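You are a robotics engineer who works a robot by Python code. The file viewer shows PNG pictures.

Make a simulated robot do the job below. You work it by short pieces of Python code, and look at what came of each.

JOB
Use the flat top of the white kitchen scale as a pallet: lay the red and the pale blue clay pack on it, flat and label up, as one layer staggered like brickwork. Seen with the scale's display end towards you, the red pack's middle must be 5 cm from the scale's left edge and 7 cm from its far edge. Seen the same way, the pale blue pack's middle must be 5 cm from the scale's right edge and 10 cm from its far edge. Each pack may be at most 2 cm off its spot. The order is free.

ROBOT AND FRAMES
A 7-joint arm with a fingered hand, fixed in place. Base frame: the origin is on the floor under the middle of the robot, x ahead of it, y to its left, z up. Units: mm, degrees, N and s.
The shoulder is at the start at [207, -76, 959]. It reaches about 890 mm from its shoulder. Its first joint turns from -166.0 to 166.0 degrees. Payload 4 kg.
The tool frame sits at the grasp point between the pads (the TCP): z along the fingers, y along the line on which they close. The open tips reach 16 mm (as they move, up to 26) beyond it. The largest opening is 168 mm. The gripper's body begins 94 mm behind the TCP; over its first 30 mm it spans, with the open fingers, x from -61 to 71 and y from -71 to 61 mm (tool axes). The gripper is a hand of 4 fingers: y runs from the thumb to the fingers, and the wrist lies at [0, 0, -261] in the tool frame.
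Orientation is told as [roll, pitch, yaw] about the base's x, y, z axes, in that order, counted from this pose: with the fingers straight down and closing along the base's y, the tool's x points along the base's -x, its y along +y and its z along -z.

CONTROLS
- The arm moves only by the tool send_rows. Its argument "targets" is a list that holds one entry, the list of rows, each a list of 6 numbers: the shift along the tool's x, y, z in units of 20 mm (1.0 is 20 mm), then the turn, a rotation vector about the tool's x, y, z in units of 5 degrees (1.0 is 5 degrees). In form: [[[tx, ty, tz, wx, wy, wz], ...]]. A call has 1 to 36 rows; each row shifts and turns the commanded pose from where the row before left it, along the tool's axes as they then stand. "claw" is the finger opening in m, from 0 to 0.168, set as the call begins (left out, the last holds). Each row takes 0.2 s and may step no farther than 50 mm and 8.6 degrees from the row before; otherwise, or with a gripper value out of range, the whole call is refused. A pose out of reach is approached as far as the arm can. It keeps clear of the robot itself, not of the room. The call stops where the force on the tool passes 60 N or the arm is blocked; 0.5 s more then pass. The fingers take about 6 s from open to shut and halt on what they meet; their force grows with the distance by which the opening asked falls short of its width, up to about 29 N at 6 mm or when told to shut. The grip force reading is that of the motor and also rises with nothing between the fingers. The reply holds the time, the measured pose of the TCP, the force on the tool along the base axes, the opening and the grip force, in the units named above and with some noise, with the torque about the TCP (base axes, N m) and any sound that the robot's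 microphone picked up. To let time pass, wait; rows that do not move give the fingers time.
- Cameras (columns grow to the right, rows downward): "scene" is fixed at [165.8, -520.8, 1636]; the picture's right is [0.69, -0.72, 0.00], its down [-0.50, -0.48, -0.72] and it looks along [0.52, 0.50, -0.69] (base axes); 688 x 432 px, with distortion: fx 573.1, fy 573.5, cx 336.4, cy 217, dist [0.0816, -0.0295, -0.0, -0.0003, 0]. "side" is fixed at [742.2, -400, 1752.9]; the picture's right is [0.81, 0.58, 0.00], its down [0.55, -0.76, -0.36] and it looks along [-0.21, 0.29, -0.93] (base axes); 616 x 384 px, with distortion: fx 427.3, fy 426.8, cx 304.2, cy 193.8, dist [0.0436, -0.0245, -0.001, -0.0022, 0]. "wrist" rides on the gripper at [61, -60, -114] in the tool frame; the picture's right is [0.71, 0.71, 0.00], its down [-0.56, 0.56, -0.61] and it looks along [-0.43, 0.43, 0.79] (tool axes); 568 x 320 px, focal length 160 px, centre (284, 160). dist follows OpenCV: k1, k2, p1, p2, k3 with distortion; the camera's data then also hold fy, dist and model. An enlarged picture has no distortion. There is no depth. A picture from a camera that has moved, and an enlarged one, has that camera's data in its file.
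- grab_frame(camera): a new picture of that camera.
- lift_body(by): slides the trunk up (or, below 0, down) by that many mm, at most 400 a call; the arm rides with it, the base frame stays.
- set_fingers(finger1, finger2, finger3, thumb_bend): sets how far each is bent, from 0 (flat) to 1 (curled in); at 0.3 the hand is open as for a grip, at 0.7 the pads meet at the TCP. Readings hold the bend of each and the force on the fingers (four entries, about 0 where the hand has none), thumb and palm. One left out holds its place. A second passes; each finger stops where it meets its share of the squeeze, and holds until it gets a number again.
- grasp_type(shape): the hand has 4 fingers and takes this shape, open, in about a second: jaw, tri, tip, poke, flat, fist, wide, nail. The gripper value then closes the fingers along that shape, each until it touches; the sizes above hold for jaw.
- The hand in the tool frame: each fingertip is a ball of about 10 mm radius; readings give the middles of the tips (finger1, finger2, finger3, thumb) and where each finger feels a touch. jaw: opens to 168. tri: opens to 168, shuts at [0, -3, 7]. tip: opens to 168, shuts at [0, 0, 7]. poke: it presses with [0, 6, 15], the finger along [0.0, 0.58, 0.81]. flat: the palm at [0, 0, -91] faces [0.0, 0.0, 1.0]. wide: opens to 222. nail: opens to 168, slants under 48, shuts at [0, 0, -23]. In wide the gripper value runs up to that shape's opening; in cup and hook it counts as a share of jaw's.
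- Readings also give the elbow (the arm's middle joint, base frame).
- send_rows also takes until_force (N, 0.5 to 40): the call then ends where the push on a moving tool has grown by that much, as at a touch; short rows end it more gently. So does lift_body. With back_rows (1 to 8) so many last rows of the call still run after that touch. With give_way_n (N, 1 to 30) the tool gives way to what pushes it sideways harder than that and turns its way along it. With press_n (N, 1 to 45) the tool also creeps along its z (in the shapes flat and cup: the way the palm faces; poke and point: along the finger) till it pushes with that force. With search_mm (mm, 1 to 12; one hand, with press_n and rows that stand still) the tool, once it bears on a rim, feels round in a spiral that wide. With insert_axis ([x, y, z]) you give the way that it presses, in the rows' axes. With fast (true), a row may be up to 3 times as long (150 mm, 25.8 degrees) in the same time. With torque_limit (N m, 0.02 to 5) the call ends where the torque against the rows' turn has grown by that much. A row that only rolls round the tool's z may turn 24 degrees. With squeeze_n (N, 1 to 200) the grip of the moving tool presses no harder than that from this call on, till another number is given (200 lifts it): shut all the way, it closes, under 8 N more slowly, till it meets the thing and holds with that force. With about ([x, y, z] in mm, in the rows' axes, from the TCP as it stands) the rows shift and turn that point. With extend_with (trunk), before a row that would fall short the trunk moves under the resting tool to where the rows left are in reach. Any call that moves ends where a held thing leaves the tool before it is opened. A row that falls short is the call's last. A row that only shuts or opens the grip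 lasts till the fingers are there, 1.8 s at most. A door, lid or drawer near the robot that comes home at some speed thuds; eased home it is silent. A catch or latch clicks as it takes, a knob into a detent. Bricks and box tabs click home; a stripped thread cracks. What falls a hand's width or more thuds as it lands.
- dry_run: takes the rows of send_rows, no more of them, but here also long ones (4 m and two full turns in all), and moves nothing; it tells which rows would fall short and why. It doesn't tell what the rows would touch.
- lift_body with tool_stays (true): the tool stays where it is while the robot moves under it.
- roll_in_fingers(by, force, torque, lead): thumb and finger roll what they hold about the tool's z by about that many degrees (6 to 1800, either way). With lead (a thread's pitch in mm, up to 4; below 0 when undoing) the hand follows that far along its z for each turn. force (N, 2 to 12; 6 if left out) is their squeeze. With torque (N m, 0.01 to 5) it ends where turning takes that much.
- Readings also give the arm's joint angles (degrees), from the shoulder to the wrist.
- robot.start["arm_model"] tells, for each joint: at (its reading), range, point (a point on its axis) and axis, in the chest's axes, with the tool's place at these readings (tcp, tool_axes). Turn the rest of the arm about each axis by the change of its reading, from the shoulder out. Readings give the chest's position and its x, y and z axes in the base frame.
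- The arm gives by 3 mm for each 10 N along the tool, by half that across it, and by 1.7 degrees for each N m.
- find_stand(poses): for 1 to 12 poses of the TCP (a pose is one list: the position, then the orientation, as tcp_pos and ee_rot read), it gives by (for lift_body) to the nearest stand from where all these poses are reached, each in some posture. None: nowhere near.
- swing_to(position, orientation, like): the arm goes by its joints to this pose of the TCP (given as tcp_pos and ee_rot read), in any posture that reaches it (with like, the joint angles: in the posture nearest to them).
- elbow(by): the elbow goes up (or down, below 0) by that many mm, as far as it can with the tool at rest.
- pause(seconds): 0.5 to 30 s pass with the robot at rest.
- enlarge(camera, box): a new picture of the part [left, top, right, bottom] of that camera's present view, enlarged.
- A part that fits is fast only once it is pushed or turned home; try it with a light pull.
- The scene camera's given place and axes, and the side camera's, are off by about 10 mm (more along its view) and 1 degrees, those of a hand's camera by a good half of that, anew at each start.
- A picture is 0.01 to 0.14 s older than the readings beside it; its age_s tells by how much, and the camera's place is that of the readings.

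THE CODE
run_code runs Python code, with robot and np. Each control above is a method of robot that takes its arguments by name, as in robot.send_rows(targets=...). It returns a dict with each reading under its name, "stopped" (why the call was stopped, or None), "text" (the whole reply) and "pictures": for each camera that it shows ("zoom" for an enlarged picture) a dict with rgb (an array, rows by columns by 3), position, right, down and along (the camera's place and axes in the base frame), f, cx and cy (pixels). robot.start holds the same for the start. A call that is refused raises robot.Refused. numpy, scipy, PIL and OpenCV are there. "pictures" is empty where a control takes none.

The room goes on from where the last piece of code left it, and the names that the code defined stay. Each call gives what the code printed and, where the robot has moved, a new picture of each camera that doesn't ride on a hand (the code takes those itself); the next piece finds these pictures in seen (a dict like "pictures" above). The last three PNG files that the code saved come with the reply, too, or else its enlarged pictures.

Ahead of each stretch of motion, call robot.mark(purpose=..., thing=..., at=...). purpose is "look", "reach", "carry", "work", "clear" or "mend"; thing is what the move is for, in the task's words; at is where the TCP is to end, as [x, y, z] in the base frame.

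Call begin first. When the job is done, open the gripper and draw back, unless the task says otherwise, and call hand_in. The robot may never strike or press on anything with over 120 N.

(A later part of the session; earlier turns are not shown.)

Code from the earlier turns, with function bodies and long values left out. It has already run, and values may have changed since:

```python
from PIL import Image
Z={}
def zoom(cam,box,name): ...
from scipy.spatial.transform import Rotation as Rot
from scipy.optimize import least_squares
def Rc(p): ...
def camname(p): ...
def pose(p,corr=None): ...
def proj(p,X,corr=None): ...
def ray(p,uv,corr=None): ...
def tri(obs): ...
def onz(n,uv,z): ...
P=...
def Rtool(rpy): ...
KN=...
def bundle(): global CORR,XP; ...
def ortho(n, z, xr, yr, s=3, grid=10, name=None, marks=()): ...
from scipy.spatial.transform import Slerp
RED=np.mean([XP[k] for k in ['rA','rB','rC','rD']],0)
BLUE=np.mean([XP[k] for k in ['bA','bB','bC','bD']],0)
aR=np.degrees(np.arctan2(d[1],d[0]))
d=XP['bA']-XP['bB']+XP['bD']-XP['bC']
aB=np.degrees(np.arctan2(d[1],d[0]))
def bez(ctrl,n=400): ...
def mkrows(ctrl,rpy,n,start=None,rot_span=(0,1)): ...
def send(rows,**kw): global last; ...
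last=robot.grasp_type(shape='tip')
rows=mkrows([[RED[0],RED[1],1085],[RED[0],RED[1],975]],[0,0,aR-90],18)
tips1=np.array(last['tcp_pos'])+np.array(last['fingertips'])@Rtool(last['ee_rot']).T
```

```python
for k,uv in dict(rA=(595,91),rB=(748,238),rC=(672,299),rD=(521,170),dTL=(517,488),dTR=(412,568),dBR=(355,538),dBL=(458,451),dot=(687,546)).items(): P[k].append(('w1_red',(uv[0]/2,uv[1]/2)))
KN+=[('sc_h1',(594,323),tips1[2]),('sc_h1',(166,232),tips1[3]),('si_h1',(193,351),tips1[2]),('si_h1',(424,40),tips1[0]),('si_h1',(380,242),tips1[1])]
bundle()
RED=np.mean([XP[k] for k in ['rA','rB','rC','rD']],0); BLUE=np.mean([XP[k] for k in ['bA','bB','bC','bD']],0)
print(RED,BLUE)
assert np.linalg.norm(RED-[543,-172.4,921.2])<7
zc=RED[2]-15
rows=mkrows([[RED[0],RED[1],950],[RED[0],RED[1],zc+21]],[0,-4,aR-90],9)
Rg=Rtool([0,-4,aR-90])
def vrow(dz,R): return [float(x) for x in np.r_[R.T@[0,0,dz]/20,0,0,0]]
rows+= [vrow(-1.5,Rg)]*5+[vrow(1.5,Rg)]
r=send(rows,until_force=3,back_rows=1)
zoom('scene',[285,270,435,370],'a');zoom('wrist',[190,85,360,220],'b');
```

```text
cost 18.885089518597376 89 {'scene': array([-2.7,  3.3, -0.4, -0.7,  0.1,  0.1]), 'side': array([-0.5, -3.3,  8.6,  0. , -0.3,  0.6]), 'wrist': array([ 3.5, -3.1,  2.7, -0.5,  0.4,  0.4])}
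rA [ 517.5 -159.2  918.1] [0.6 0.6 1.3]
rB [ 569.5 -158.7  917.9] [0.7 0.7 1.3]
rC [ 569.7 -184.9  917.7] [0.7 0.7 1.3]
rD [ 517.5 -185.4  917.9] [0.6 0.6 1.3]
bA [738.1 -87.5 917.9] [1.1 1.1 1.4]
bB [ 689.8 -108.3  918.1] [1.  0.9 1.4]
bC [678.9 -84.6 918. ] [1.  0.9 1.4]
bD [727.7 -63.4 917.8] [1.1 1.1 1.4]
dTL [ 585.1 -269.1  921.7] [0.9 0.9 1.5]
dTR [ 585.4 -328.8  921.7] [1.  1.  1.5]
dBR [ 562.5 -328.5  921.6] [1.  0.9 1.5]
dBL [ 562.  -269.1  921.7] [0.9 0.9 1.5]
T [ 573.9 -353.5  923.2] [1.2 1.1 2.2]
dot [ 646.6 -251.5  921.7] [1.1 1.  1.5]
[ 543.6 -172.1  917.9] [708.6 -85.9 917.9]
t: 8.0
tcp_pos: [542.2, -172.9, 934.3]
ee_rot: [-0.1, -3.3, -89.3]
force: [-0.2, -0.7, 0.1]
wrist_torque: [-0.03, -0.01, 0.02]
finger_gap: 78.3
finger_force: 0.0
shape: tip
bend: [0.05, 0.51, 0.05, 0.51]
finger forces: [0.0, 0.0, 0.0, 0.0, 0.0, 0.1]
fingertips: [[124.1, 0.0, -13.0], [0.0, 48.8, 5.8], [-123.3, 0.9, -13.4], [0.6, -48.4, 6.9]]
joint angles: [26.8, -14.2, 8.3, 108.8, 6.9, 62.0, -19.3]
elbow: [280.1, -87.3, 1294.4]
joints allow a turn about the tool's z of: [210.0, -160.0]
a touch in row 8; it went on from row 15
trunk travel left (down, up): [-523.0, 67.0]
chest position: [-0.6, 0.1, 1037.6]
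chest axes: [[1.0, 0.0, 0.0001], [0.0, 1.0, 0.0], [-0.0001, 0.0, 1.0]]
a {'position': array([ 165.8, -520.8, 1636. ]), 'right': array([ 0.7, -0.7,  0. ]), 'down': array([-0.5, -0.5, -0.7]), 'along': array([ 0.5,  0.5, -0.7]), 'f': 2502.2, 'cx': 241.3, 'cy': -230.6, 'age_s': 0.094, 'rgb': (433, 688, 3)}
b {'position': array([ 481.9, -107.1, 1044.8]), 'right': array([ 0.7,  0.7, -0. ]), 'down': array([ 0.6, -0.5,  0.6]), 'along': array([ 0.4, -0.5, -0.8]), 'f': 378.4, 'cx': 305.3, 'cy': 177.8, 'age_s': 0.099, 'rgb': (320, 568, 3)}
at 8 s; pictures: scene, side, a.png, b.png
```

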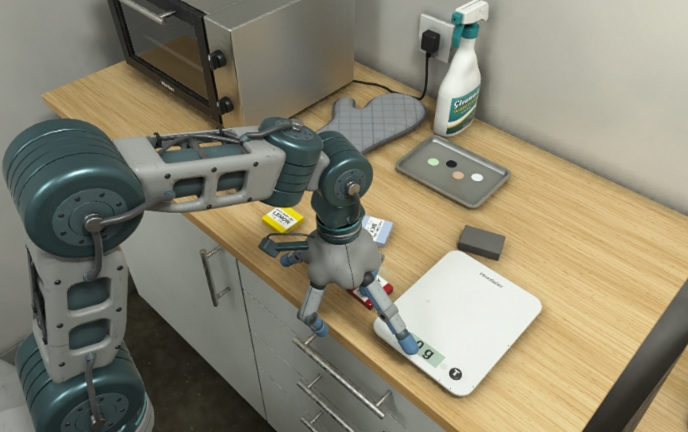

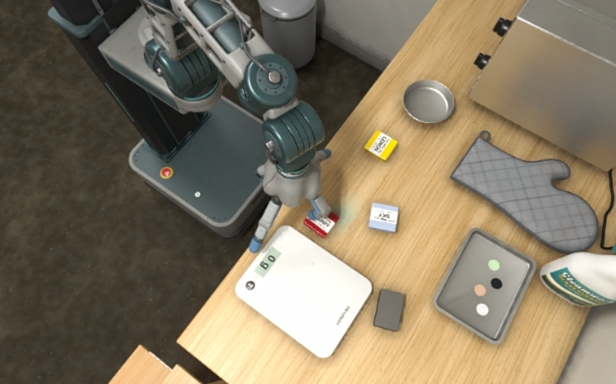

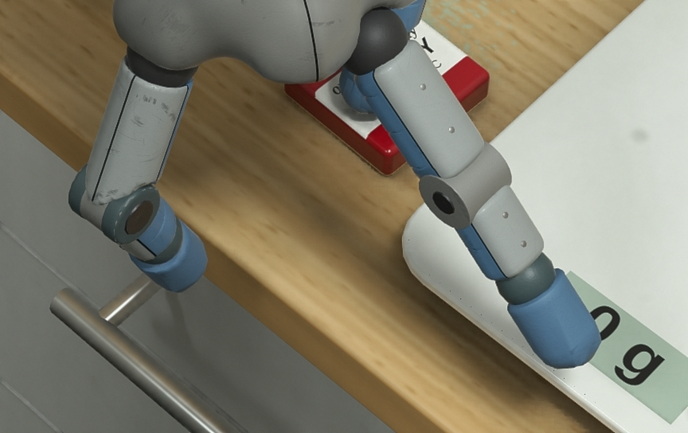

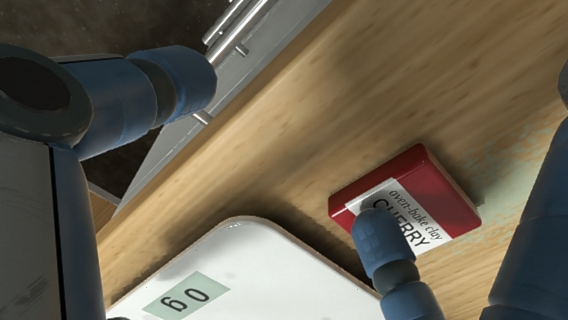

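```python
zoom('wrist',[285,135,375,210],'w2_red')
zoom('side',[290,198,354,246],'si2_red')
zoom('scene',[335,260,415,320],'sc2_red')
ortho('w2_red',918,(560,660),(-220,-120),6,10,'o1.png')
ortho('si2_red',918,(560,660),(-220,-120),6,10,'o2.png')
ortho('sc2_red',918,(560,660),(-220,-120),6,10,'o3.png');
```

```text
w2_red {'position': array([ 481.9, -107.1, 1044.8]), 'right': array([ 0.7,  0.7, -0. ]), 'down': array([ 0.6, -0.5,  0.6]), 'along': array([ 0.4, -0.5, -0.8]), 'f': 681.1, 'cx': 87.7, 'cy': 106.7, 'age_s': 0.099, 'rgb': (320, 568, 3)}
si2_red {'position': array([ 742.2, -400. , 1752.9]), 'right': array([0.8, 0.6, 0. ]), 'down': array([ 0.5, -0.8, -0.4]), 'along': array([-0.2,  0.3, -0.9]), 'f': 3424.5, 'cx': 165.1, 'cy': -33.9, 'age_s': 0.075, 'rgb': (385, 616, 3)}
sc2_red {'position': array([ 165.8, -520.8, 1636. ]), 'right': array([ 0.7, -0.7,  0. ]), 'down': array([-0.5, -0.5, -0.7]), 'along': array([ 0.5,  0.5, -0.7]), 'f': 4155.9, 'cx': 64.6, 'cy': -311.3, 'age_s': 0.094, 'rgb': (433, 688, 3)}
at 8 s; pictures: o1.png, o2.png, o3.png
```

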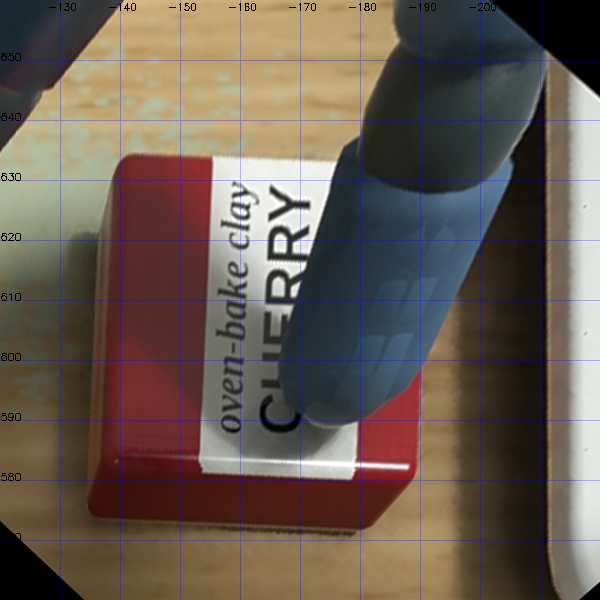

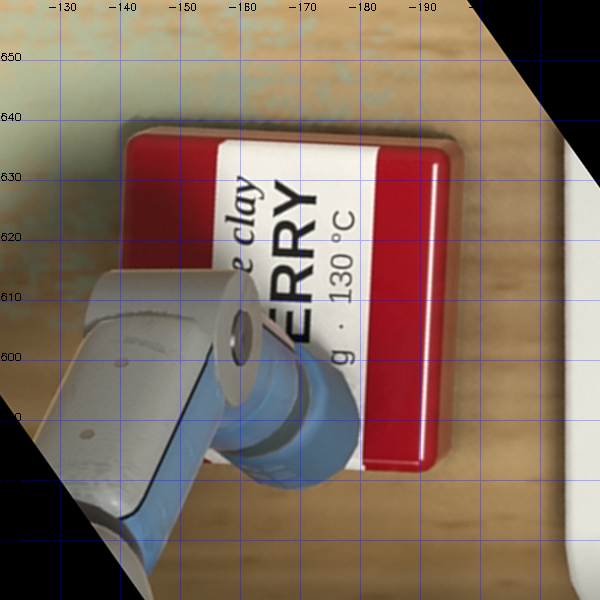

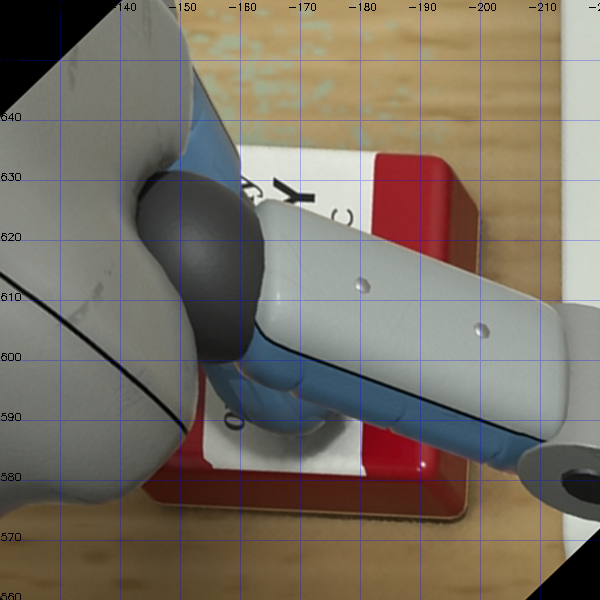

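```python
RED=np.array([609.2,-168.2,918.]); aR=-2.7
robot.mark(purpose='mend',thing='red clay pack',at=[609.2,-168.2,921])
p=np.array(last['tcp_pos'])
rows=mkrows([p+[0,0,28],[RED[0],RED[1]+0.5,965],[RED[0],RED[1]+0.5,942]],[0,-4,aR-90],8)
send(rows)
zoom('wrist',[220,90,350,200],'w3');zoom('side',[290,198,354,246],'si3');zoom('scene',[325,250,425,330],'sc3');
ortho('w3',918,(560,660),(-220,-120),6,10,'o1.png',marks=[RED]);
```

```text
t: 10.0
tcp_pos: [609.7, -169.3, 942.3]
ee_rot: [0.3, -4.2, -93.0]
force: [0.2, 0.4, -0.2]
wrist_torque: [-0.02, 0.0, 0.0]
finger_gap: 78.3
finger_force: 0.0
shape: tip
bend: [0.05, 0.51, 0.05, 0.51]
finger forces: [0.0, 0.0, 0.0, 0.0, 0.0, 0.1]
fingertips: [[124.1, 0.0, -13.0], [-0.7, 49.8, 5.9], [-123.3, 0.9, -13.4], [0.6, -48.4, 6.9]]
joint angles: [22.7, -12.4, 20.8, 90.2, 10.9, 67.9, -17.4]
elbow: [338.8, -88.1, 1270.5]
joints allow a turn about the tool's z of: [200.0, -160.0]
trunk travel left (down, up): [-523.0, 67.0]
chest position: [-0.6, 0.1, 1037.6]
chest axes: [[1.0, 0.0, 0.0001], [0.0, 1.0, -0.0001], [-0.0001, 0.0001, 1.0]]
w3 {'position': array([ 552.9,  -96.9, 1052.6]), 'right': array([ 0.7,  0.7, -0. ]), 'down': array([ 0.5, -0.5,  0.7]), 'along': array([ 0.4, -0.5, -0.8]), 'f': 464.4, 'cx': 281.1, 'cy': 203.6, 'age_s': 0.089, 'rgb': (320, 568, 3)}
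si3 {'position': array([ 742.2, -400. , 1752.9]), 'right': array([0.8, 0.6, 0. ]), 'down': array([ 0.5, -0.8, -0.4]), 'along': array([-0.2,  0.3, -0.9]), 'f': 3424.5, 'cx': 165.1, 'cy': -33.9, 'age_s': 0.098, 'rgb': (385, 616, 3)}
sc3 {'position': array([ 165.8, -520.8, 1636. ]), 'right': array([ 0.7, -0.7,  0. ]), 'down': array([-0.5, -0.5, -0.7]), 'along': array([ 0.5,  0.5, -0.7]), 'f': 3119.0, 'cx': 134.2, 'cy': -179.3, 'age_s': 0.084, 'rgb': (433, 688, 3)}
at 10 s; pictures: scene, side, si3.png, sc3.png, o1.png
```

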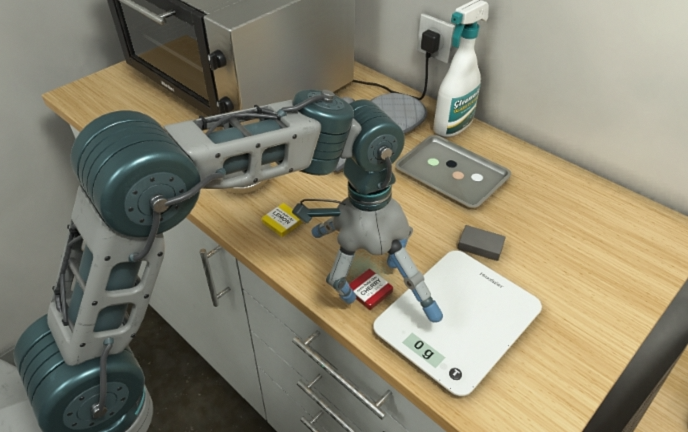

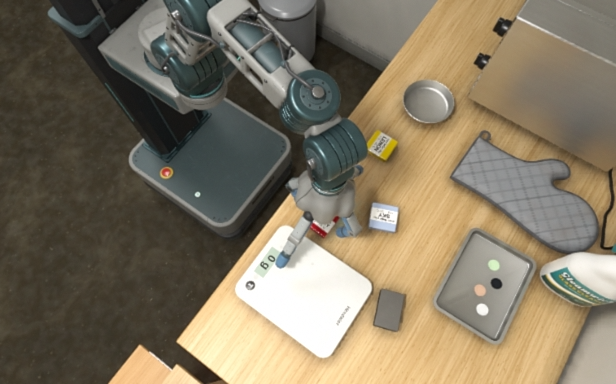

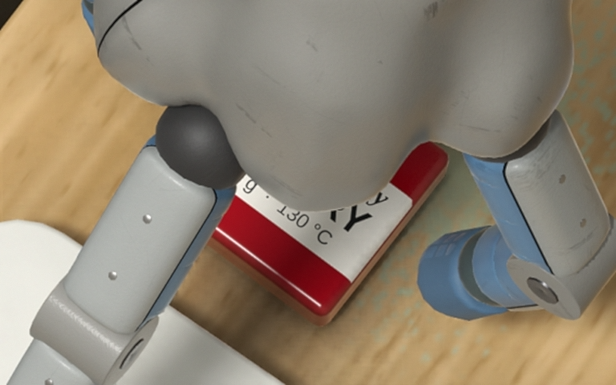

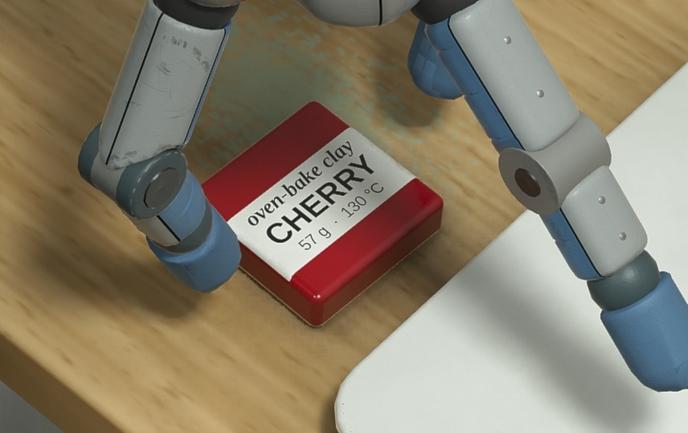

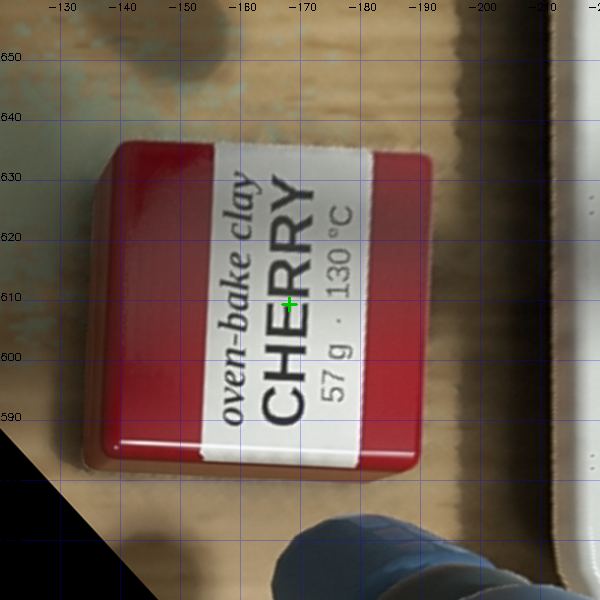

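```python
RED=np.array([609.2,-166.3,918.])
robot.mark(purpose='reach',thing='red clay pack',at=[609.0,-165.8,921])
rpy=[0,-4,aR-90]; Rg=Rtool(rpy)
rows=mkrows([[609,-165.8,933],[609,-165.8,924]],rpy,5)+[vrow(-1.5,Rg)]*5+[vrow(1.5,Rg)]
r=send(rows,until_force=3,back_rows=1,claw=0.072)
zoom('wrist',[215,85,355,215],'w3');zoom('scene',[325,255,455,340],'sc3');
```

```text
t: 12.8
tcp_pos: [608.8, -164.5, 917.9]
ee_rot: [0.0, -4.2, -92.6]
force: [0.3, 0.2, 1.0]
wrist_torque: [-0.03, 0.02, 0.03]
finger_gap: 72.2
finger_force: 0.0
shape: tip
bend: [0.04, 0.53, 0.04, 0.53]
finger forces: [0.0, 0.0, 0.0, 0.0, 0.7, 0.0]
fingertips: [[124.1, 0.0, -13.0], [0.2, 44.9, 6.9], [-123.3, 0.9, -13.4], [0.4, -45.2, 7.4]]
touch: [-, -, -, [6.3, -47.8, 17.0]]
joint angles: [22.6, -12.5, 21.9, 93.6, 9.3, 63.5, -15.9]
elbow: [343.9, -87.2, 1268.1]
joints allow a turn about the tool's z of: [200.0, -160.0]
trunk travel left (down, up): [-523.0, 67.0]
chest position: [-0.5, 0.1, 1037.6]
chest axes: [[1.0, 0.0, 0.0], [0.0, 1.0, 0.0], [0.0, 0.0, 1.0]]
stopped in row 11: the force on the tool changed by as much as was asked; the commanded pose now lies on the row's line, as far along as the tool got
w3 {'position': array([ 550.4,  -94.8, 1026.5]), 'right': array([ 0.7,  0.7, -0.1]), 'down': array([ 0.5, -0.5,  0.7]), 'along': array([ 0.4, -0.5, -0.8]), 'f': 392.9, 'cx': 281.5, 'cy': 184.6, 'age_s': 0.072, 'rgb': (320, 568, 3)}
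sc3 {'position': array([ 165.8, -520.8, 1636. ]), 'right': array([ 0.7, -0.7,  0. ]), 'down': array([-0.5, -0.5, -0.7]), 'along': array([ 0.5,  0.5, -0.7]), 'f': 2931.0, 'cx': 70.8, 'cy': -193.4, 'age_s': 0.101, 'rgb': (433, 688, 3)}
at 13 s; pictures: scene, side, w3.png, sc3.png
```

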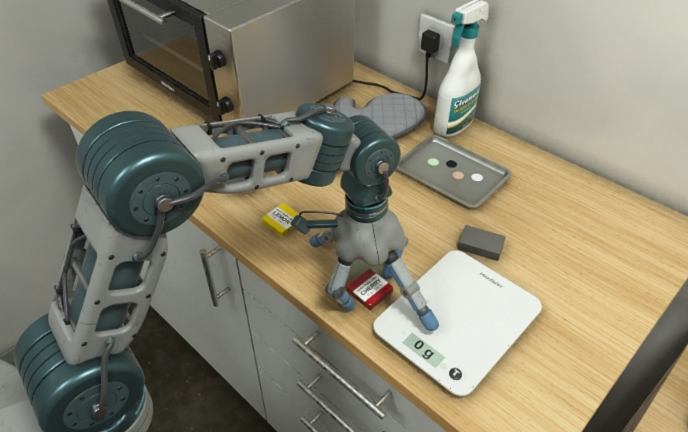

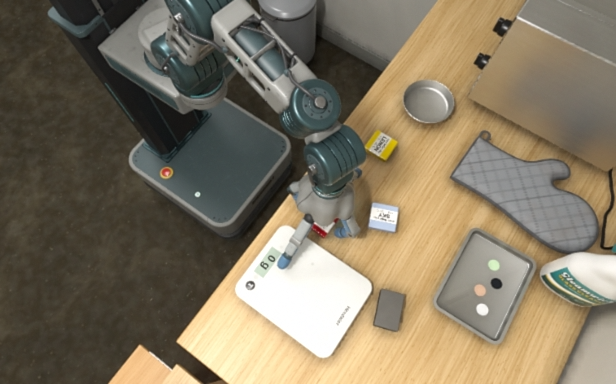

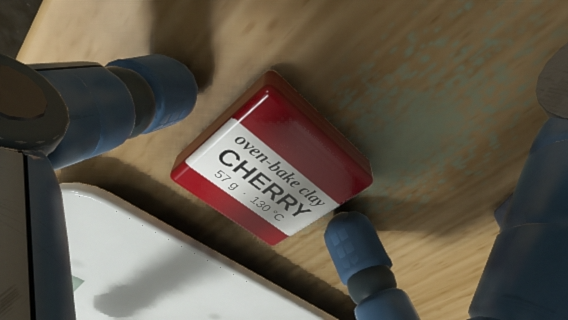

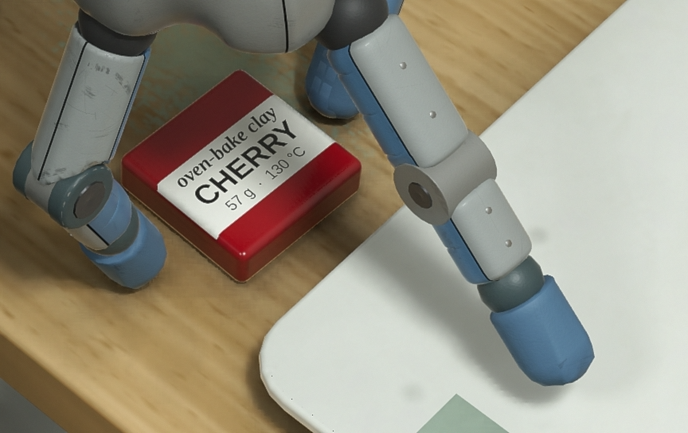

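```python
def drow(d,R): return [float(x) for x in np.r_[R.T@np.array(d,float)/20,0,0,0]]
Z0=[0.]*6
r=send([drow([0,-1.2,0.8],Rg)]+[Z0]*5,claw=0.0,squeeze_n=8)
zoom('wrist',[215,85,355,215],'w3');zoom('scene',[325,255,455,340],'sc3');
ortho('si_scale',921,(520,790),(-410,-180),3,20,'o1.png');
```

```text
t: 14.4
tcp_pos: [609.5, -166.3, 919.4]
ee_rot: [0.1, -4.2, -92.6]
force: [0.6, 0.1, -0.4]
mean force: [0.18, -0.02, -0.07]
wrist_torque: [0.0, -0.03, 0.01]
finger_gap: 51.9
finger_force: 8.1
shape: tip
bend: [0.13, 0.58, 0.13, 0.58]
finger forces: [0.1, 7.4, 0.0, 0.0, 7.5, 0.0]
fingertips: [[115.4, 0.3, -4.8], [0.1, 35.0, 5.4], [-114.7, 0.0, -5.0], [-0.1, -34.1, 5.4]]
touch: [-, [0.1, 28.4, 5.8], -, [0.0, -26.8, 5.4]]
joint angles: [22.6, -12.5, 22.0, 93.3, 9.3, 63.6, -16.0]
elbow: [341.4, -86.2, 1268.1]
joints allow a turn about the tool's z of: [200.0, -160.0]
trunk travel left (down, up): [-523.0, 67.0]
chest position: [-0.4, 0.1, 1037.6]
chest axes: [[1.0, 0.0, -0.0001], [0.0, 1.0, 0.0], [0.0001, 0.0, 1.0]]
w3 {'position': array([ 552.2,  -95.3, 1028.9]), 'right': array([ 0.7,  0.7, -0. ]), 'down': array([ 0.5, -0.5,  0.7]), 'along': array([ 0.4, -0.5, -0.8]), 'f': 392.9, 'cx': 281.5, 'cy': 184.6, 'age_s': 0.068, 'rgb': (320, 568, 3)}
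sc3 {'position': array([ 165.8, -520.8, 1636. ]), 'right': array([ 0.7, -0.7,  0. ]), 'down': array([-0.5, -0.5, -0.7]), 'along': array([ 0.5,  0.5, -0.7]), 'f': 2931.0, 'cx': 70.8, 'cy': -193.4, 'age_s': 0.096, 'rgb': (433, 688, 3)}
at 14 s; pictures: scene, side, w3.png, sc3.png, o1.png
```

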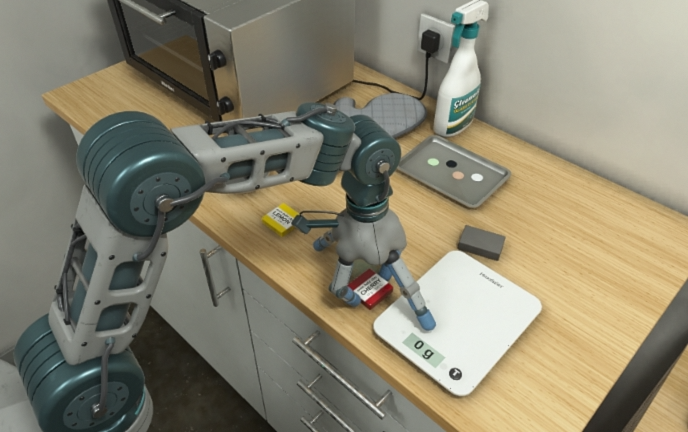

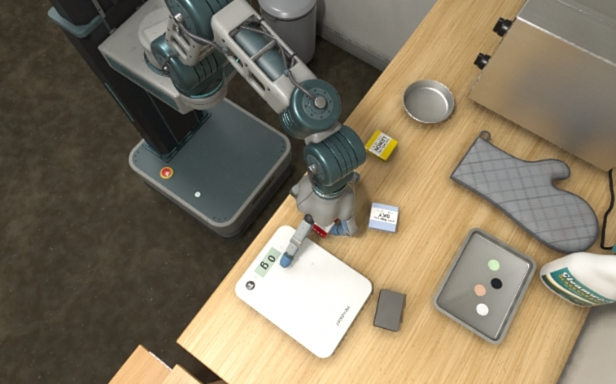

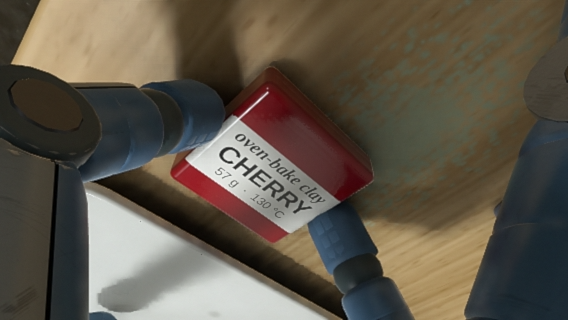

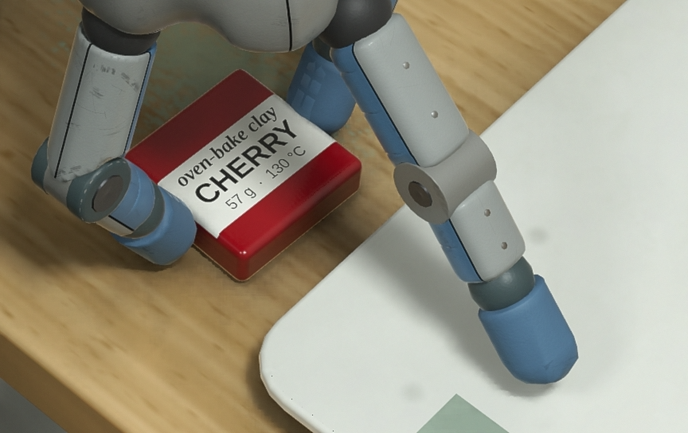

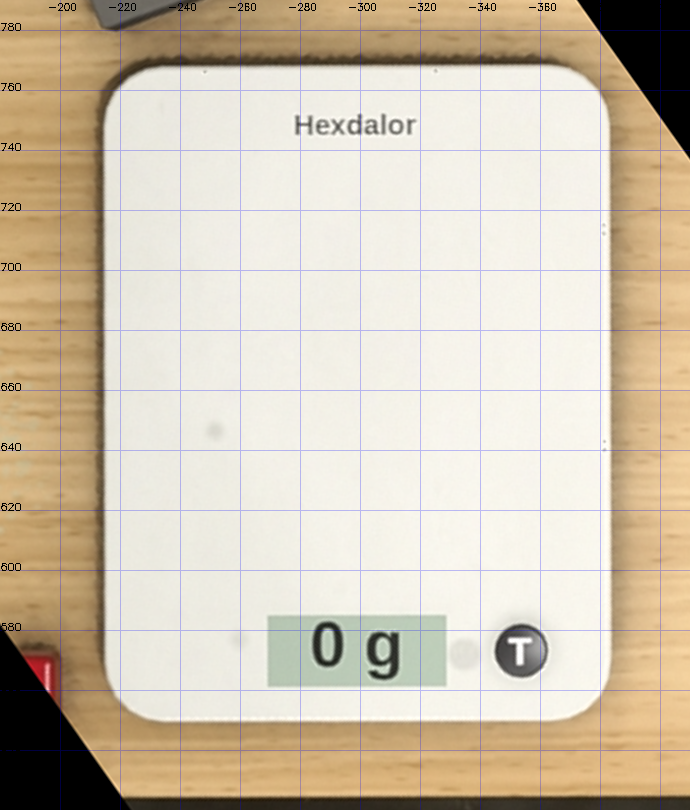

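```python
TR=np.array([698.3,-264.5]); TB=np.array([668.3,-333.3])
robot.mark(purpose='carry',thing='red clay pack',at=[698.3,-264.5,939])
p=np.array(last['tcp_pos'])
rows=mkrows([p+[0,0,55],p+[0,0,70],[*TR,995],[*TR,952]],[0,-4.1,-89.9],13)
send(rows)
zoom('wrist',[215,85,355,215],'w4');zoom('scene',[360,220,560,400],'sc4');zoom('side',[225,217,385,365],'si4');
```

```text
t: 16.5
tcp_pos: [657.3, -218.3, 980.4]
ee_rot: [0.2, -3.6, -91.0]
force: [-0.6, -0.6, -0.9]
wrist_torque: [-0.02, -0.02, 0.03]
finger_gap: 51.9
finger_force: 7.3
shape: tip
bend: [0.27, 0.58, 0.27, 0.58]
finger forces: [0.0, 7.4, 0.0, 0.0, 7.4, 0.1]
fingertips: [[98.4, -0.2, 5.0], [0.1, 34.6, 7.0], [-98.2, 0.6, 5.1], [-0.1, -34.1, 5.4]]
touch: [-, [-0.4, 27.3, 5.0], -, [-0.3, -27.4, 5.9]]
joint angles: [16.7, -2.2, 36.6, 58.1, 31.7, 83.3, -45.2]
elbow: [400.3, -95.1, 1226.6]
out of reach, approached as far as the arm can: row 8 (row 8: the arm can't take that pose from this posture; short by 12.0 mm and 1.0 degrees)
joints allow a turn about the tool's z of: [230.0, -130.0]
trunk travel left (down, up): [-523.0, 67.0]
chest position: [-0.7, -0.2, 1037.7]
chest axes: [[1.0, 0.0, 0.0001], [0.0, 1.0, 0.0003], [-0.0001, -0.0003, 1.0]]
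w4 {'position': array([ 597.9, -150.1, 1091.7]), 'right': array([ 0.7,  0.7, -0. ]), 'down': array([ 0.5, -0.5,  0.7]), 'along': array([ 0.4, -0.5, -0.8]), 'f': 392.9, 'cx': 281.5, 'cy': 184.6, 'age_s': 0.091, 'rgb': (320, 568, 3)}
sc4 {'position': array([ 165.8, -520.8, 1636. ]), 'right': array([ 0.7, -0.7,  0. ]), 'down': array([-0.5, -0.5, -0.7]), 'along': array([ 0.5,  0.5, -0.7]), 'f': 1390.9, 'cx': 47.0, 'cy': -7.3, 'age_s': 0.086, 'rgb': (433, 688, 3)}
si4 {'position': array([ 742.2, -400. , 1752.9]), 'right': array([0.8, 0.6, 0. ]), 'down': array([ 0.5, -0.8, -0.4]), 'along': array([-0.2,  0.3, -0.9]), 'f': 1116.3, 'cx': 305.5, 'cy': -60.7, 'age_s': 0.067, 'rgb': (385, 616, 3)}
at 16 s; pictures: scene, side, w4.png, sc4.png, si4.png
```

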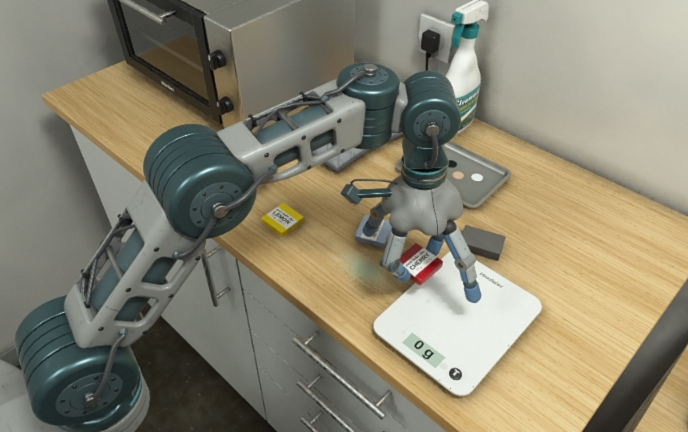

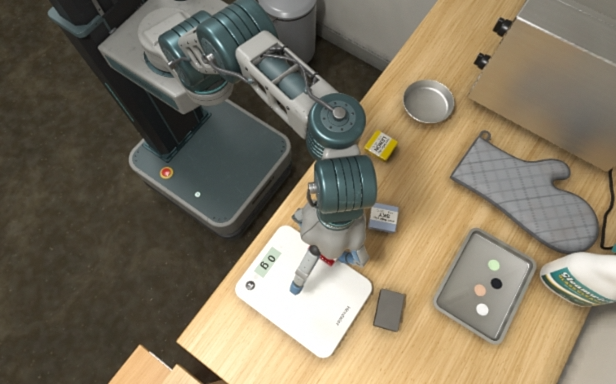

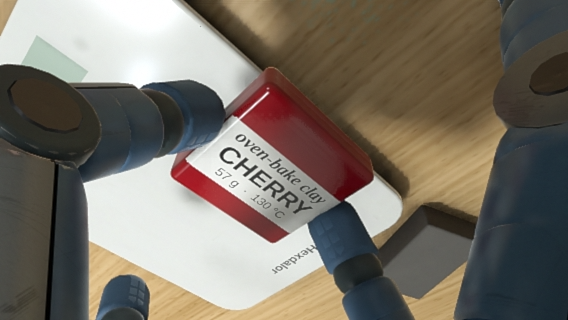

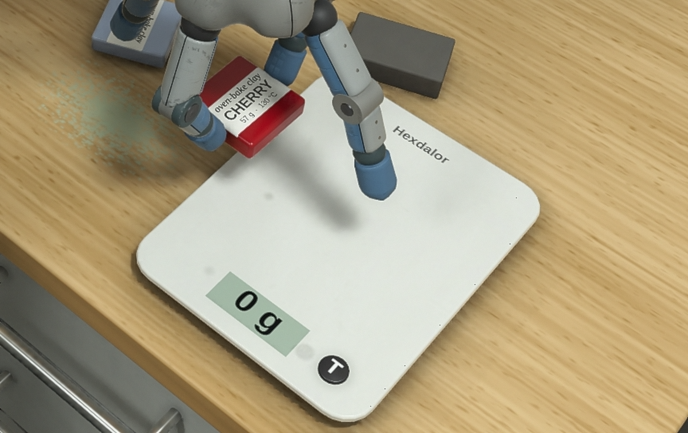

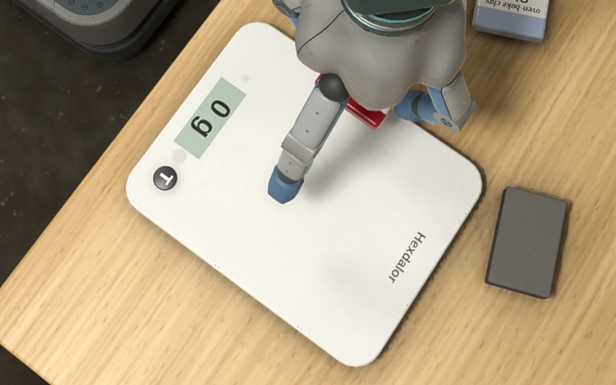

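```python
p=np.array(last['tcp_pos'])
rows=mkrows([[*TR,972],[*TR,952]],[0,-4.1,-89.9],8)
print(robot.dry_run(targets=[rows])['text'])
AM=robot.start['arm_model']
def fk(q,chest=(-0.5,0.1,1037.6)):
    R=np.eye(3);t=np.zeros(3);pts=[]
    for i in range(7):
        Ri=Rot.from_rotvec(np.array(AM['axis'][i])*np.radians(q[i]-AM['at'][i])).as_matrix();pi=np.array(AM['point'][i])
        pts.append(R@pi+t+chest)
        t=R@(pi-Ri@pi)+t;R=R@Ri
    return R@np.array(AM['tcp'])+t+chest, R@np.array(AM['tool_axes']).T,np.array(pts)
print(fk(last['joint angles']))
lo,hi=np.array(AM['range']).T
def ik(pos,rpy,q0,dz=0,w=0.01):
    Rt=Rtool(rpy)
    def f(q):
        p,R,_=fk(q,np.array([-0.5,0.1,1037.6+dz])); return np.r_[p-pos,3*Rot.from_matrix(R@Rt.T).as_rotvec(degrees=True),w*(q-q0)]
    s=least_squares(f,q0,bounds=(lo,hi)); return s.x,round(np.linalg.norm(s.fun[:6]),2)
q0=np.array(last['joint angles'])
for dz in (0,60):
    for pos,rpy in [([*TR,952],[0,-4,-90]),([*TR,939],[0,-4,-90]),([*TR,985],[0,-4,-90]),([708.6,-86,919],[0,0,-66.5]),([708.6,-86,985],[0,0,-66.5]),([*TB,939],[0,0,-90]),([*TB,985],[0,0,-90])]:
        print(dz,pos,ik(np.array(pos),rpy,q0,dz))
```

```text
would fall short: row 2, 3, 4, 6 (row 2: the arm can't take that pose from this posture; short by 6.0 mm and 0.0 degrees; another posture of the arm reaches the last pose; with extend_with the robot looks for a place from which the rows are in reach)
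fingertips at the last pose, as now bent (base frame): [[698.0, -169.0, 940.0], [733.0, -266.0, 945.0], [698.0, -363.0, 954.0], [664.0, -267.0, 946.0]]
(array([ 656.9, -218.2,  979.8]), array([[ 0. ,  1. ,  0. ],
       [ 1. , -0. , -0.1],
       [-0.1,  0. , -1. ]]), array([[  59.5,    0.1,  877.9],
       [ 218.5,  -47.7,  957.9],
       [ 218.5,  -47.7, 1037.7],
       [ 397.8,  -94. , 1226.8],
       [ 604.7, -147.6, 1245.3],
       [ 656.4, -201.6, 1240.1],
       [ 656.5, -206. , 1170.2]]))
0 [np.float64(698.3), np.float64(-264.5), 952] (array([ 19.6,  -0.6,  50.1,  40.7,  24.4,  85.1, -43.5]), np.float64(9.48))
0 [np.float64(698.3), np.float64(-264.5), 939] (array([ 19.8,  -1.4,  51.6,  40.5,  26.9,  84.2, -45.3]), np.float64(6.96))
0 [np.float64(698.3), np.float64(-264.5), 985] (array([ 21. ,   2.3,  61.7,  12. , -14. , 103.9,  -9.8]), np.float64(4.32))
0 [708.6, -86, 919] (array([ 10.1,  -3.5,  41.9,  61.1,   0. ,  77.1, -30.2]), np.float64(0.01))
0 [708.6, -86, 985] (array([  8.3,  -1.8,  42.2,  47.4,   5.2,  90.4, -35.2]), np.float64(0.12))
0 [np.float64(668.3), np.float64(-333.3), 939] (array([ 27.7,   1.3,  61.5,  21.9,   0. ,  96.6, -29. ]), np.float64(0.04))
0 [np.float64(668.3), np.float64(-333.3), 985] (array([ 28.7,   0. ,  60.3,  15. ,   0. , 102.5, -28.7]), np.float64(8.19))
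60 [np.float64(698.3), np.float64(-264.5), 952] (array([ 19.2,  -0.3,  54.4,  44.7,  20.2,  79. , -38.7]), np.float64(0.0))
60 [np.float64(698.3), np.float64(-264.5), 939] (array([ 19. ,   0.5,  54.1,  47.7,  16.1,  76.3, -35.2]), np.float64(0.0))
60 [np.float64(698.3), np.float64(-264.5), 985] (array([ 19.9,  -2. ,  53.4,  40. ,  28.6,  83.4, -46.4]), np.float64(4.29))
60 [708.6, -86, 919] (array([ 10.4,  -3.9,  45.1,  67.7,   0. ,  67.2, -30.1]), np.float64(0.0))
60 [708.6, -86, 985] (array([ 10.1,  -3.4,  41.7,  60.2,   0. ,  78.1, -30.2]), np.float64(0.01))
60 [np.float64(668.3), np.float64(-333.3), 939] (array([ 25.4,   4.3,  57.2,  41.9,   0. ,  80.9, -29.8]), np.float64(0.01))
60 [np.float64(668.3), np.float64(-333.3), 985] (array([ 27.1,   2. ,  58.6,  30.2,   1. ,  91.2, -30.1]), np.float64(0.07))
at 16 s; pictures: scene, side
```

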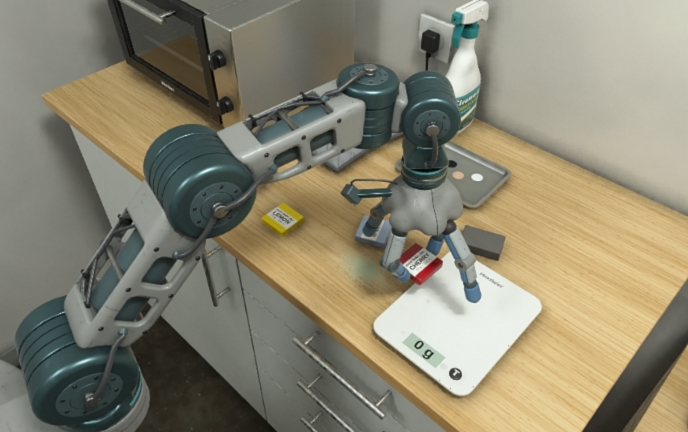

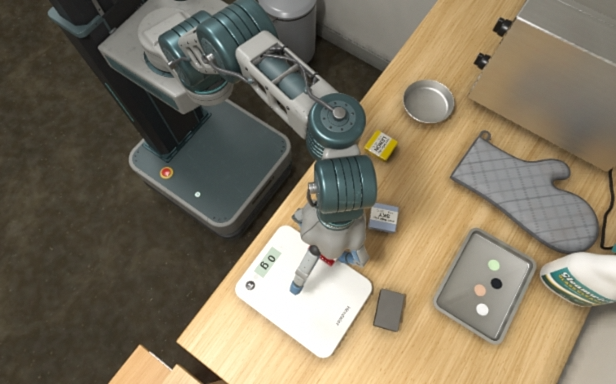

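```python
robot.mark(purpose='carry',thing='red clay pack',at=[698.3,-264.5,939])
last=robot.lift_body(by=62,tool_stays=True); print(last['text'])
rows=mkrows([[*TR,968],[*TR,950]],[0,-3.6,-89.9],9)
print(robot.dry_run(targets=[rows])['text'])
```

```text
t: 18.1
tcp_pos: [657.8, -219.1, 979.3]
ee_rot: [0.2, -3.7, -90.9]
force: [0.6, -0.1, -0.8]
wrist_torque: [-0.01, 0.02, 0.02]
finger_gap: 51.7
finger_force: 8.5
shape: tip
bend: [0.27, 0.58, 0.27, 0.58]
finger forces: [0.1, 7.2, 0.0, 0.0, 7.3, 0.1]
fingertips: [[97.3, -0.5, 4.9], [0.1, 34.6, 7.0], [-98.2, 0.6, 5.1], [-0.1, -34.1, 5.4]]
touch: [-, [0.3, 28.6, 6.8], -, [-0.3, -26.9, 5.6]]
joint angles: [15.6, 2.4, 35.4, 72.1, 11.0, 70.9, -27.4]
elbow: [390.5, -100.6, 1292.1]
trunk travel left (down, up): [-585.0, 5.0]
chest position: [0.0, 0.1, 1098.6]
chest axes: [[1.0, 0.0, 0.0], [0.0, 1.0, 0.0], [0.0, 0.0, 1.0]]
every row is in reach
fingertips at the last pose, as now bent (base frame): [[698.0, -168.0, 941.0], [733.0, -264.0, 945.0], [698.0, -361.0, 953.0], [664.0, -264.0, 946.0]]
at 18 s; pictures: scene, side
```

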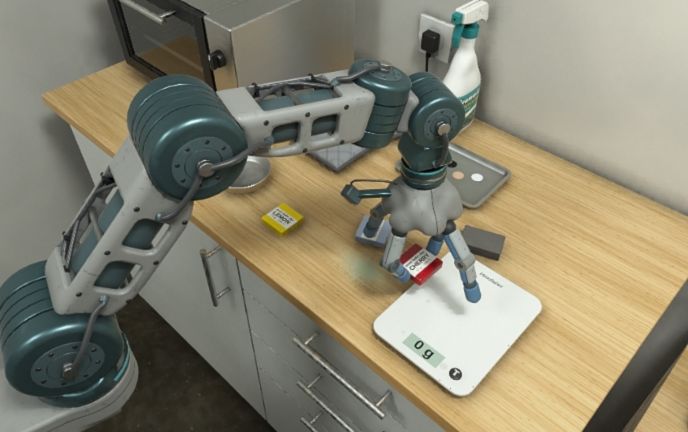

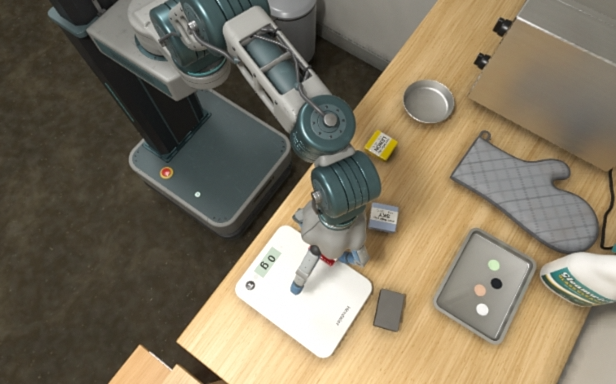

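```python
rpy=[0,-3.8,-89.9];Rg=Rtool(rpy)
rows=mkrows([[*TR,968],[*TR,948]],rpy,8)
r=send(rows)
if r['stopped'] is None and np.linalg.norm(np.array(r['tcp_pos'])[:2]-TR)<4:
    rows=[vrow(-2,Rg)]*8+[vrow(0.3,Rg)]
    r=send(rows,until_force=2.5,back_rows=1)
zoom('wrist',[215,85,355,215],'w4');zoom('scene',[360,220,560,400],'sc4');
ortho('sc4',935,(520,790),(-410,-180),3,20,'o1.png',marks=[TR,TB]);
```

```text
t: 20.1
tcp_pos: [697.3, -263.7, 949.0]
ee_rot: [0.3, -3.8, -90.0]
force: [0.5, -0.7, -0.5]
wrist_torque: [0.01, 0.01, 0.0]
finger_gap: 51.7
finger_force: 7.9
shape: tip
bend: [0.27, 0.58, 0.27, 0.58]
finger forces: [0.0, 7.2, 0.0, 0.0, 7.2, 0.0]
fingertips: [[97.3, -0.5, 4.9], [0.1, 34.6, 7.0], [-98.2, 0.6, 5.1], [-0.1, -34.1, 5.4]]
touch: [-, [0.3, 28.0, 5.7], -, [0.3, -26.9, 5.2]]
joint angles: [19.0, 0.5, 53.0, 48.0, 16.3, 77.0, -35.4]
elbow: [434.6, -129.2, 1229.3]
joints allow a turn about the tool's z of: [230.0, -130.0]
trunk travel left (down, up): [-585.0, 5.0]
chest position: [0.2, -0.0, 1098.6]
chest axes: [[1.0, 0.0, -0.0002], [0.0, 1.0, 0.0001], [0.0002, -0.0001, 1.0]]
t: 22.4
tcp_pos: [697.1, -263.0, 936.5]
ee_rot: [0.3, -3.8, -90.1]
force: [0.4, -0.3, 1.5]
wrist_torque: [-0.01, 0.03, -0.02]
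finger_gap: 52.1
finger_force: 8.6
shape: tip
bend: [0.27, 0.58, 0.27, 0.58]
finger forces: [0.0, 8.3, 0.1, 0.1, 8.3, 0.0]
fingertips: [[97.3, -0.5, 4.9], [0.1, 34.4, 5.8], [-98.2, 0.6, 5.1], [-0.1, -34.1, 5.4]]
touch: [-, [0.0, 28.5, 6.2], -, [-0.4, -27.2, 6.6]]
joint angles: [18.8, 1.1, 53.4, 49.9, 13.8, 74.8, -33.2]
elbow: [434.2, -133.1, 1228.2]
joints allow a turn about the tool's z of: [240.0, -140.0]
trunk travel left (down, up): [-583.0, 7.0]
chest position: [0.0, 0.1, 1098.6]
chest axes: [[1.0, 0.0, 0.0], [0.0, 1.0, 0.0], [0.0, 0.0, 1.0]]
stopped in row 9: the force on the tool changed by as much as was asked; the commanded pose now lies on the row's line, as far along as the tool got
w4 {'position': array([ 637. , -195.5, 1046.1]), 'right': array([ 0.7,  0.7, -0. ]), 'down': array([ 0.6, -0.5,  0.7]), 'along': array([ 0.4, -0.5, -0.8]), 'f': 392.9, 'cx': 281.5, 'cy': 184.6, 'age_s': 0.075, 'rgb': (320, 568, 3)}
sc4 {'position': array([ 165.8, -520.8, 1636. ]), 'right': array([ 0.7, -0.7,  0. ]), 'down': array([-0.5, -0.5, -0.7]), 'along': array([ 0.5,  0.5, -0.7]), 'f': 1390.9, 'cx': 47.0, 'cy': -7.3, 'age_s': 0.07, 'rgb': (433, 688, 3)}
at 22 s; pictures: scene, side, w4.png, sc4.png, o1.png
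```

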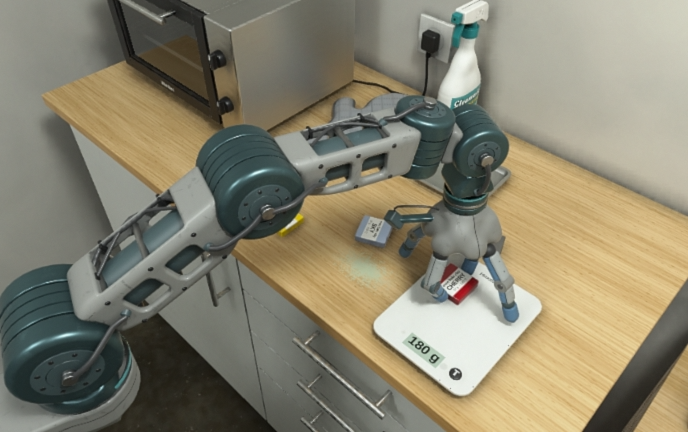

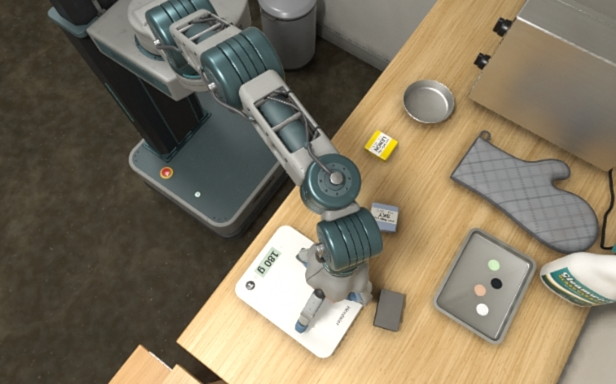

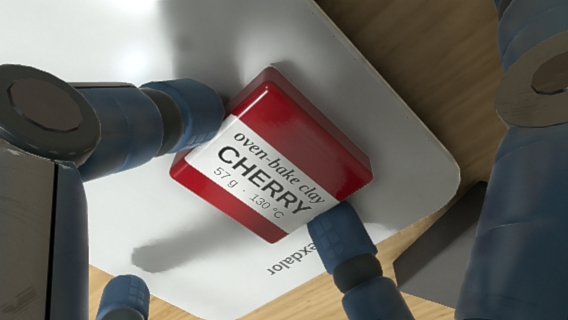

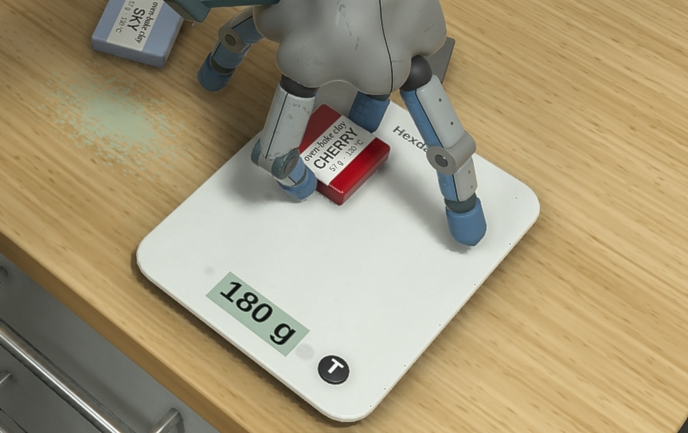

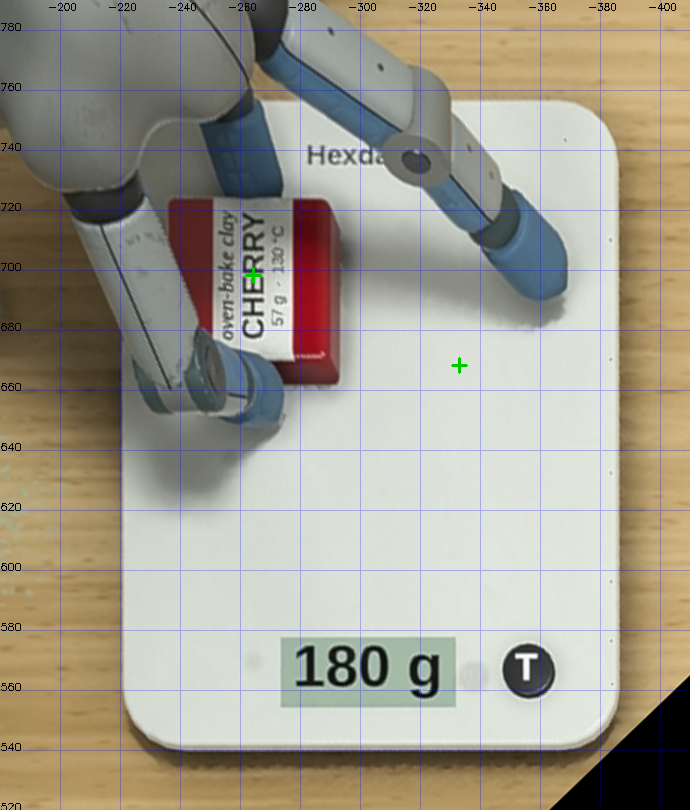

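```python
p=np.array(last['tcp_pos'])
d=XP['bA']-XP['bB']+XP['bD']-XP['bC']; aB=np.degrees(np.arctan2(d[1],d[0]))
ortho('si_blue',916.5,(660,760),(-140,-40),6,10,'o2.png',marks=[BLUE])
rel=[Z0,Z0,vrow(1,Rg),vrow(1,Rg)]
p1=p+[0,0,2]
go=mkrows([p1+[0,0,45],p1+[0,10,50],[BLUE[0],BLUE[1],990],[BLUE[0],BLUE[1],945]],[0,0,aB-90],15,start=(p1,last['ee_rot']),rot_span=(0.15,0.95))
t=robot.dry_run(targets=[rel+go])['text']; print(t)
if t.startswith('every row'):
    robot.mark(purpose='clear',thing='red clay pack',at=[float(x) for x in p1])
    r=send(rel,claw=0.078)
    assert r['finger_gap']>68
    robot.mark(purpose='reach',thing='pale blue clay pack',at=[float(BLUE[0]),float(BLUE[1]),919])
    r=send(go)
    zoom('wrist',[215,85,355,215],'w5');zoom('scene',[360,220,560,400],'sc5');zoom('side',[225,217,385,365],'si5')
    ortho('si_blue',916.5,(660,760),(-140,-40),6,10,'o2.png',marks=[BLUE])
    ortho('w5',916.5,(660,760),(-140,-40),6,10,'o3.png',marks=[BLUE])
    ortho('si5',934,(520,790),(-410,-180),3,20,'o1.png',marks=[TR,TB]);
```

```text
every row is in reach
fingertips at the last pose, as now bent (base frame): [[671.0, 2.0, 939.0], [741.0, -73.0, 938.0], [748.0, -176.0, 939.0], [678.0, -101.0, 938.0]]
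t: 24.4
tcp_pos: [699.1, -263.6, 937.4]
ee_rot: [0.3, -3.8, -90.1]
force: [0.3, -0.4, 0.0]
wrist_torque: [0.03, -0.02, -0.01]
finger_gap: 78.8
finger_force: 0.0
shape: tip
bend: [0.05, 0.51, 0.05, 0.51]
finger forces: [0.0, 0.0, 0.0, 0.0, 0.0, 0.1]
fingertips: [[124.0, 0.4, -11.9], [0.1, 47.6, 7.7], [-124.0, 0.3, -12.7], [1.0, -49.1, 6.6]]
joint angles: [18.8, 1.0, 53.3, 49.7, 14.0, 75.1, -33.4]
elbow: [435.4, -132.9, 1224.6]
joints allow a turn about the tool's z of: [240.0, -140.0]
trunk travel left (down, up): [-583.0, 7.0]
chest position: [0.1, 0.1, 1098.6]
chest axes: [[1.0, 0.0, -0.0001], [0.0, 1.0, 0.0], [0.0001, 0.0, 1.0]]
t: 27.7
tcp_pos: [709.1, -85.3, 943.5]
ee_rot: [-0.4, -0.1, -66.7]
force: [0.6, -0.6, -0.3]
wrist_torque: [-0.01, -0.01, -0.03]
finger_gap: 78.8
finger_force: 0.1
shape: tip
bend: [0.04, 0.51, 0.05, 0.51]
finger forces: [0.0, 0.1, 0.1, 0.0, 0.0, 0.0]
fingertips: [[124.2, 0.1, -13.5], [0.1, 47.6, 7.7], [-124.0, 0.3, -12.7], [1.0, -49.1, 6.6]]
joint angles: [11.0, -5.0, 44.0, 64.8, 1.0, 71.5, -30.3]
elbow: [431.2, -53.3, 1262.3]
joints allow a turn about the tool's z of: [210.0, -150.0]
trunk travel left (down, up): [-583.0, 7.0]
chest position: [0.0, 0.1, 1098.6]
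chest axes: [[1.0, 0.0, 0.0], [0.0, 1.0, 0.0], [0.0, 0.0, 1.0]]
w5 {'position': array([ 631.1,  -54.1, 1059.1]), 'right': array([ 0.4,  0.9, -0. ]), 'down': array([ 0.7, -0.3,  0.6]), 'along': array([ 0.6, -0.2, -0.8]), 'f': 392.9, 'cx': 281.5, 'cy': 184.6, 'age_s': 0.086, 'rgb': (320, 568, 3)}
sc5 {'position': array([ 165.8, -520.8, 1636. ]), 'right': array([ 0.7, -0.7,  0. ]), 'down': array([-0.5, -0.5, -0.7]), 'along': array([ 0.5,  0.5, -0.7]), 'f': 1390.9, 'cx': 47.0, 'cy': -7.3, 'age_s': 0.081, 'rgb': (433, 688, 3)}
si5 {'position': array([ 742.2, -400. , 1752.9]), 'right': array([0.8, 0.6, 0. ]), 'down': array([ 0.5, -0.8, -0.4]), 'along': array([-0.2,  0.3, -0.9]), 'f': 1116.3, 'cx': 305.5, 'cy': -60.7, 'age_s': 0.095, 'rgb': (385, 616, 3)}
at 28 s; pictures: scene, side, o2.png, o3.png, o1.png
```

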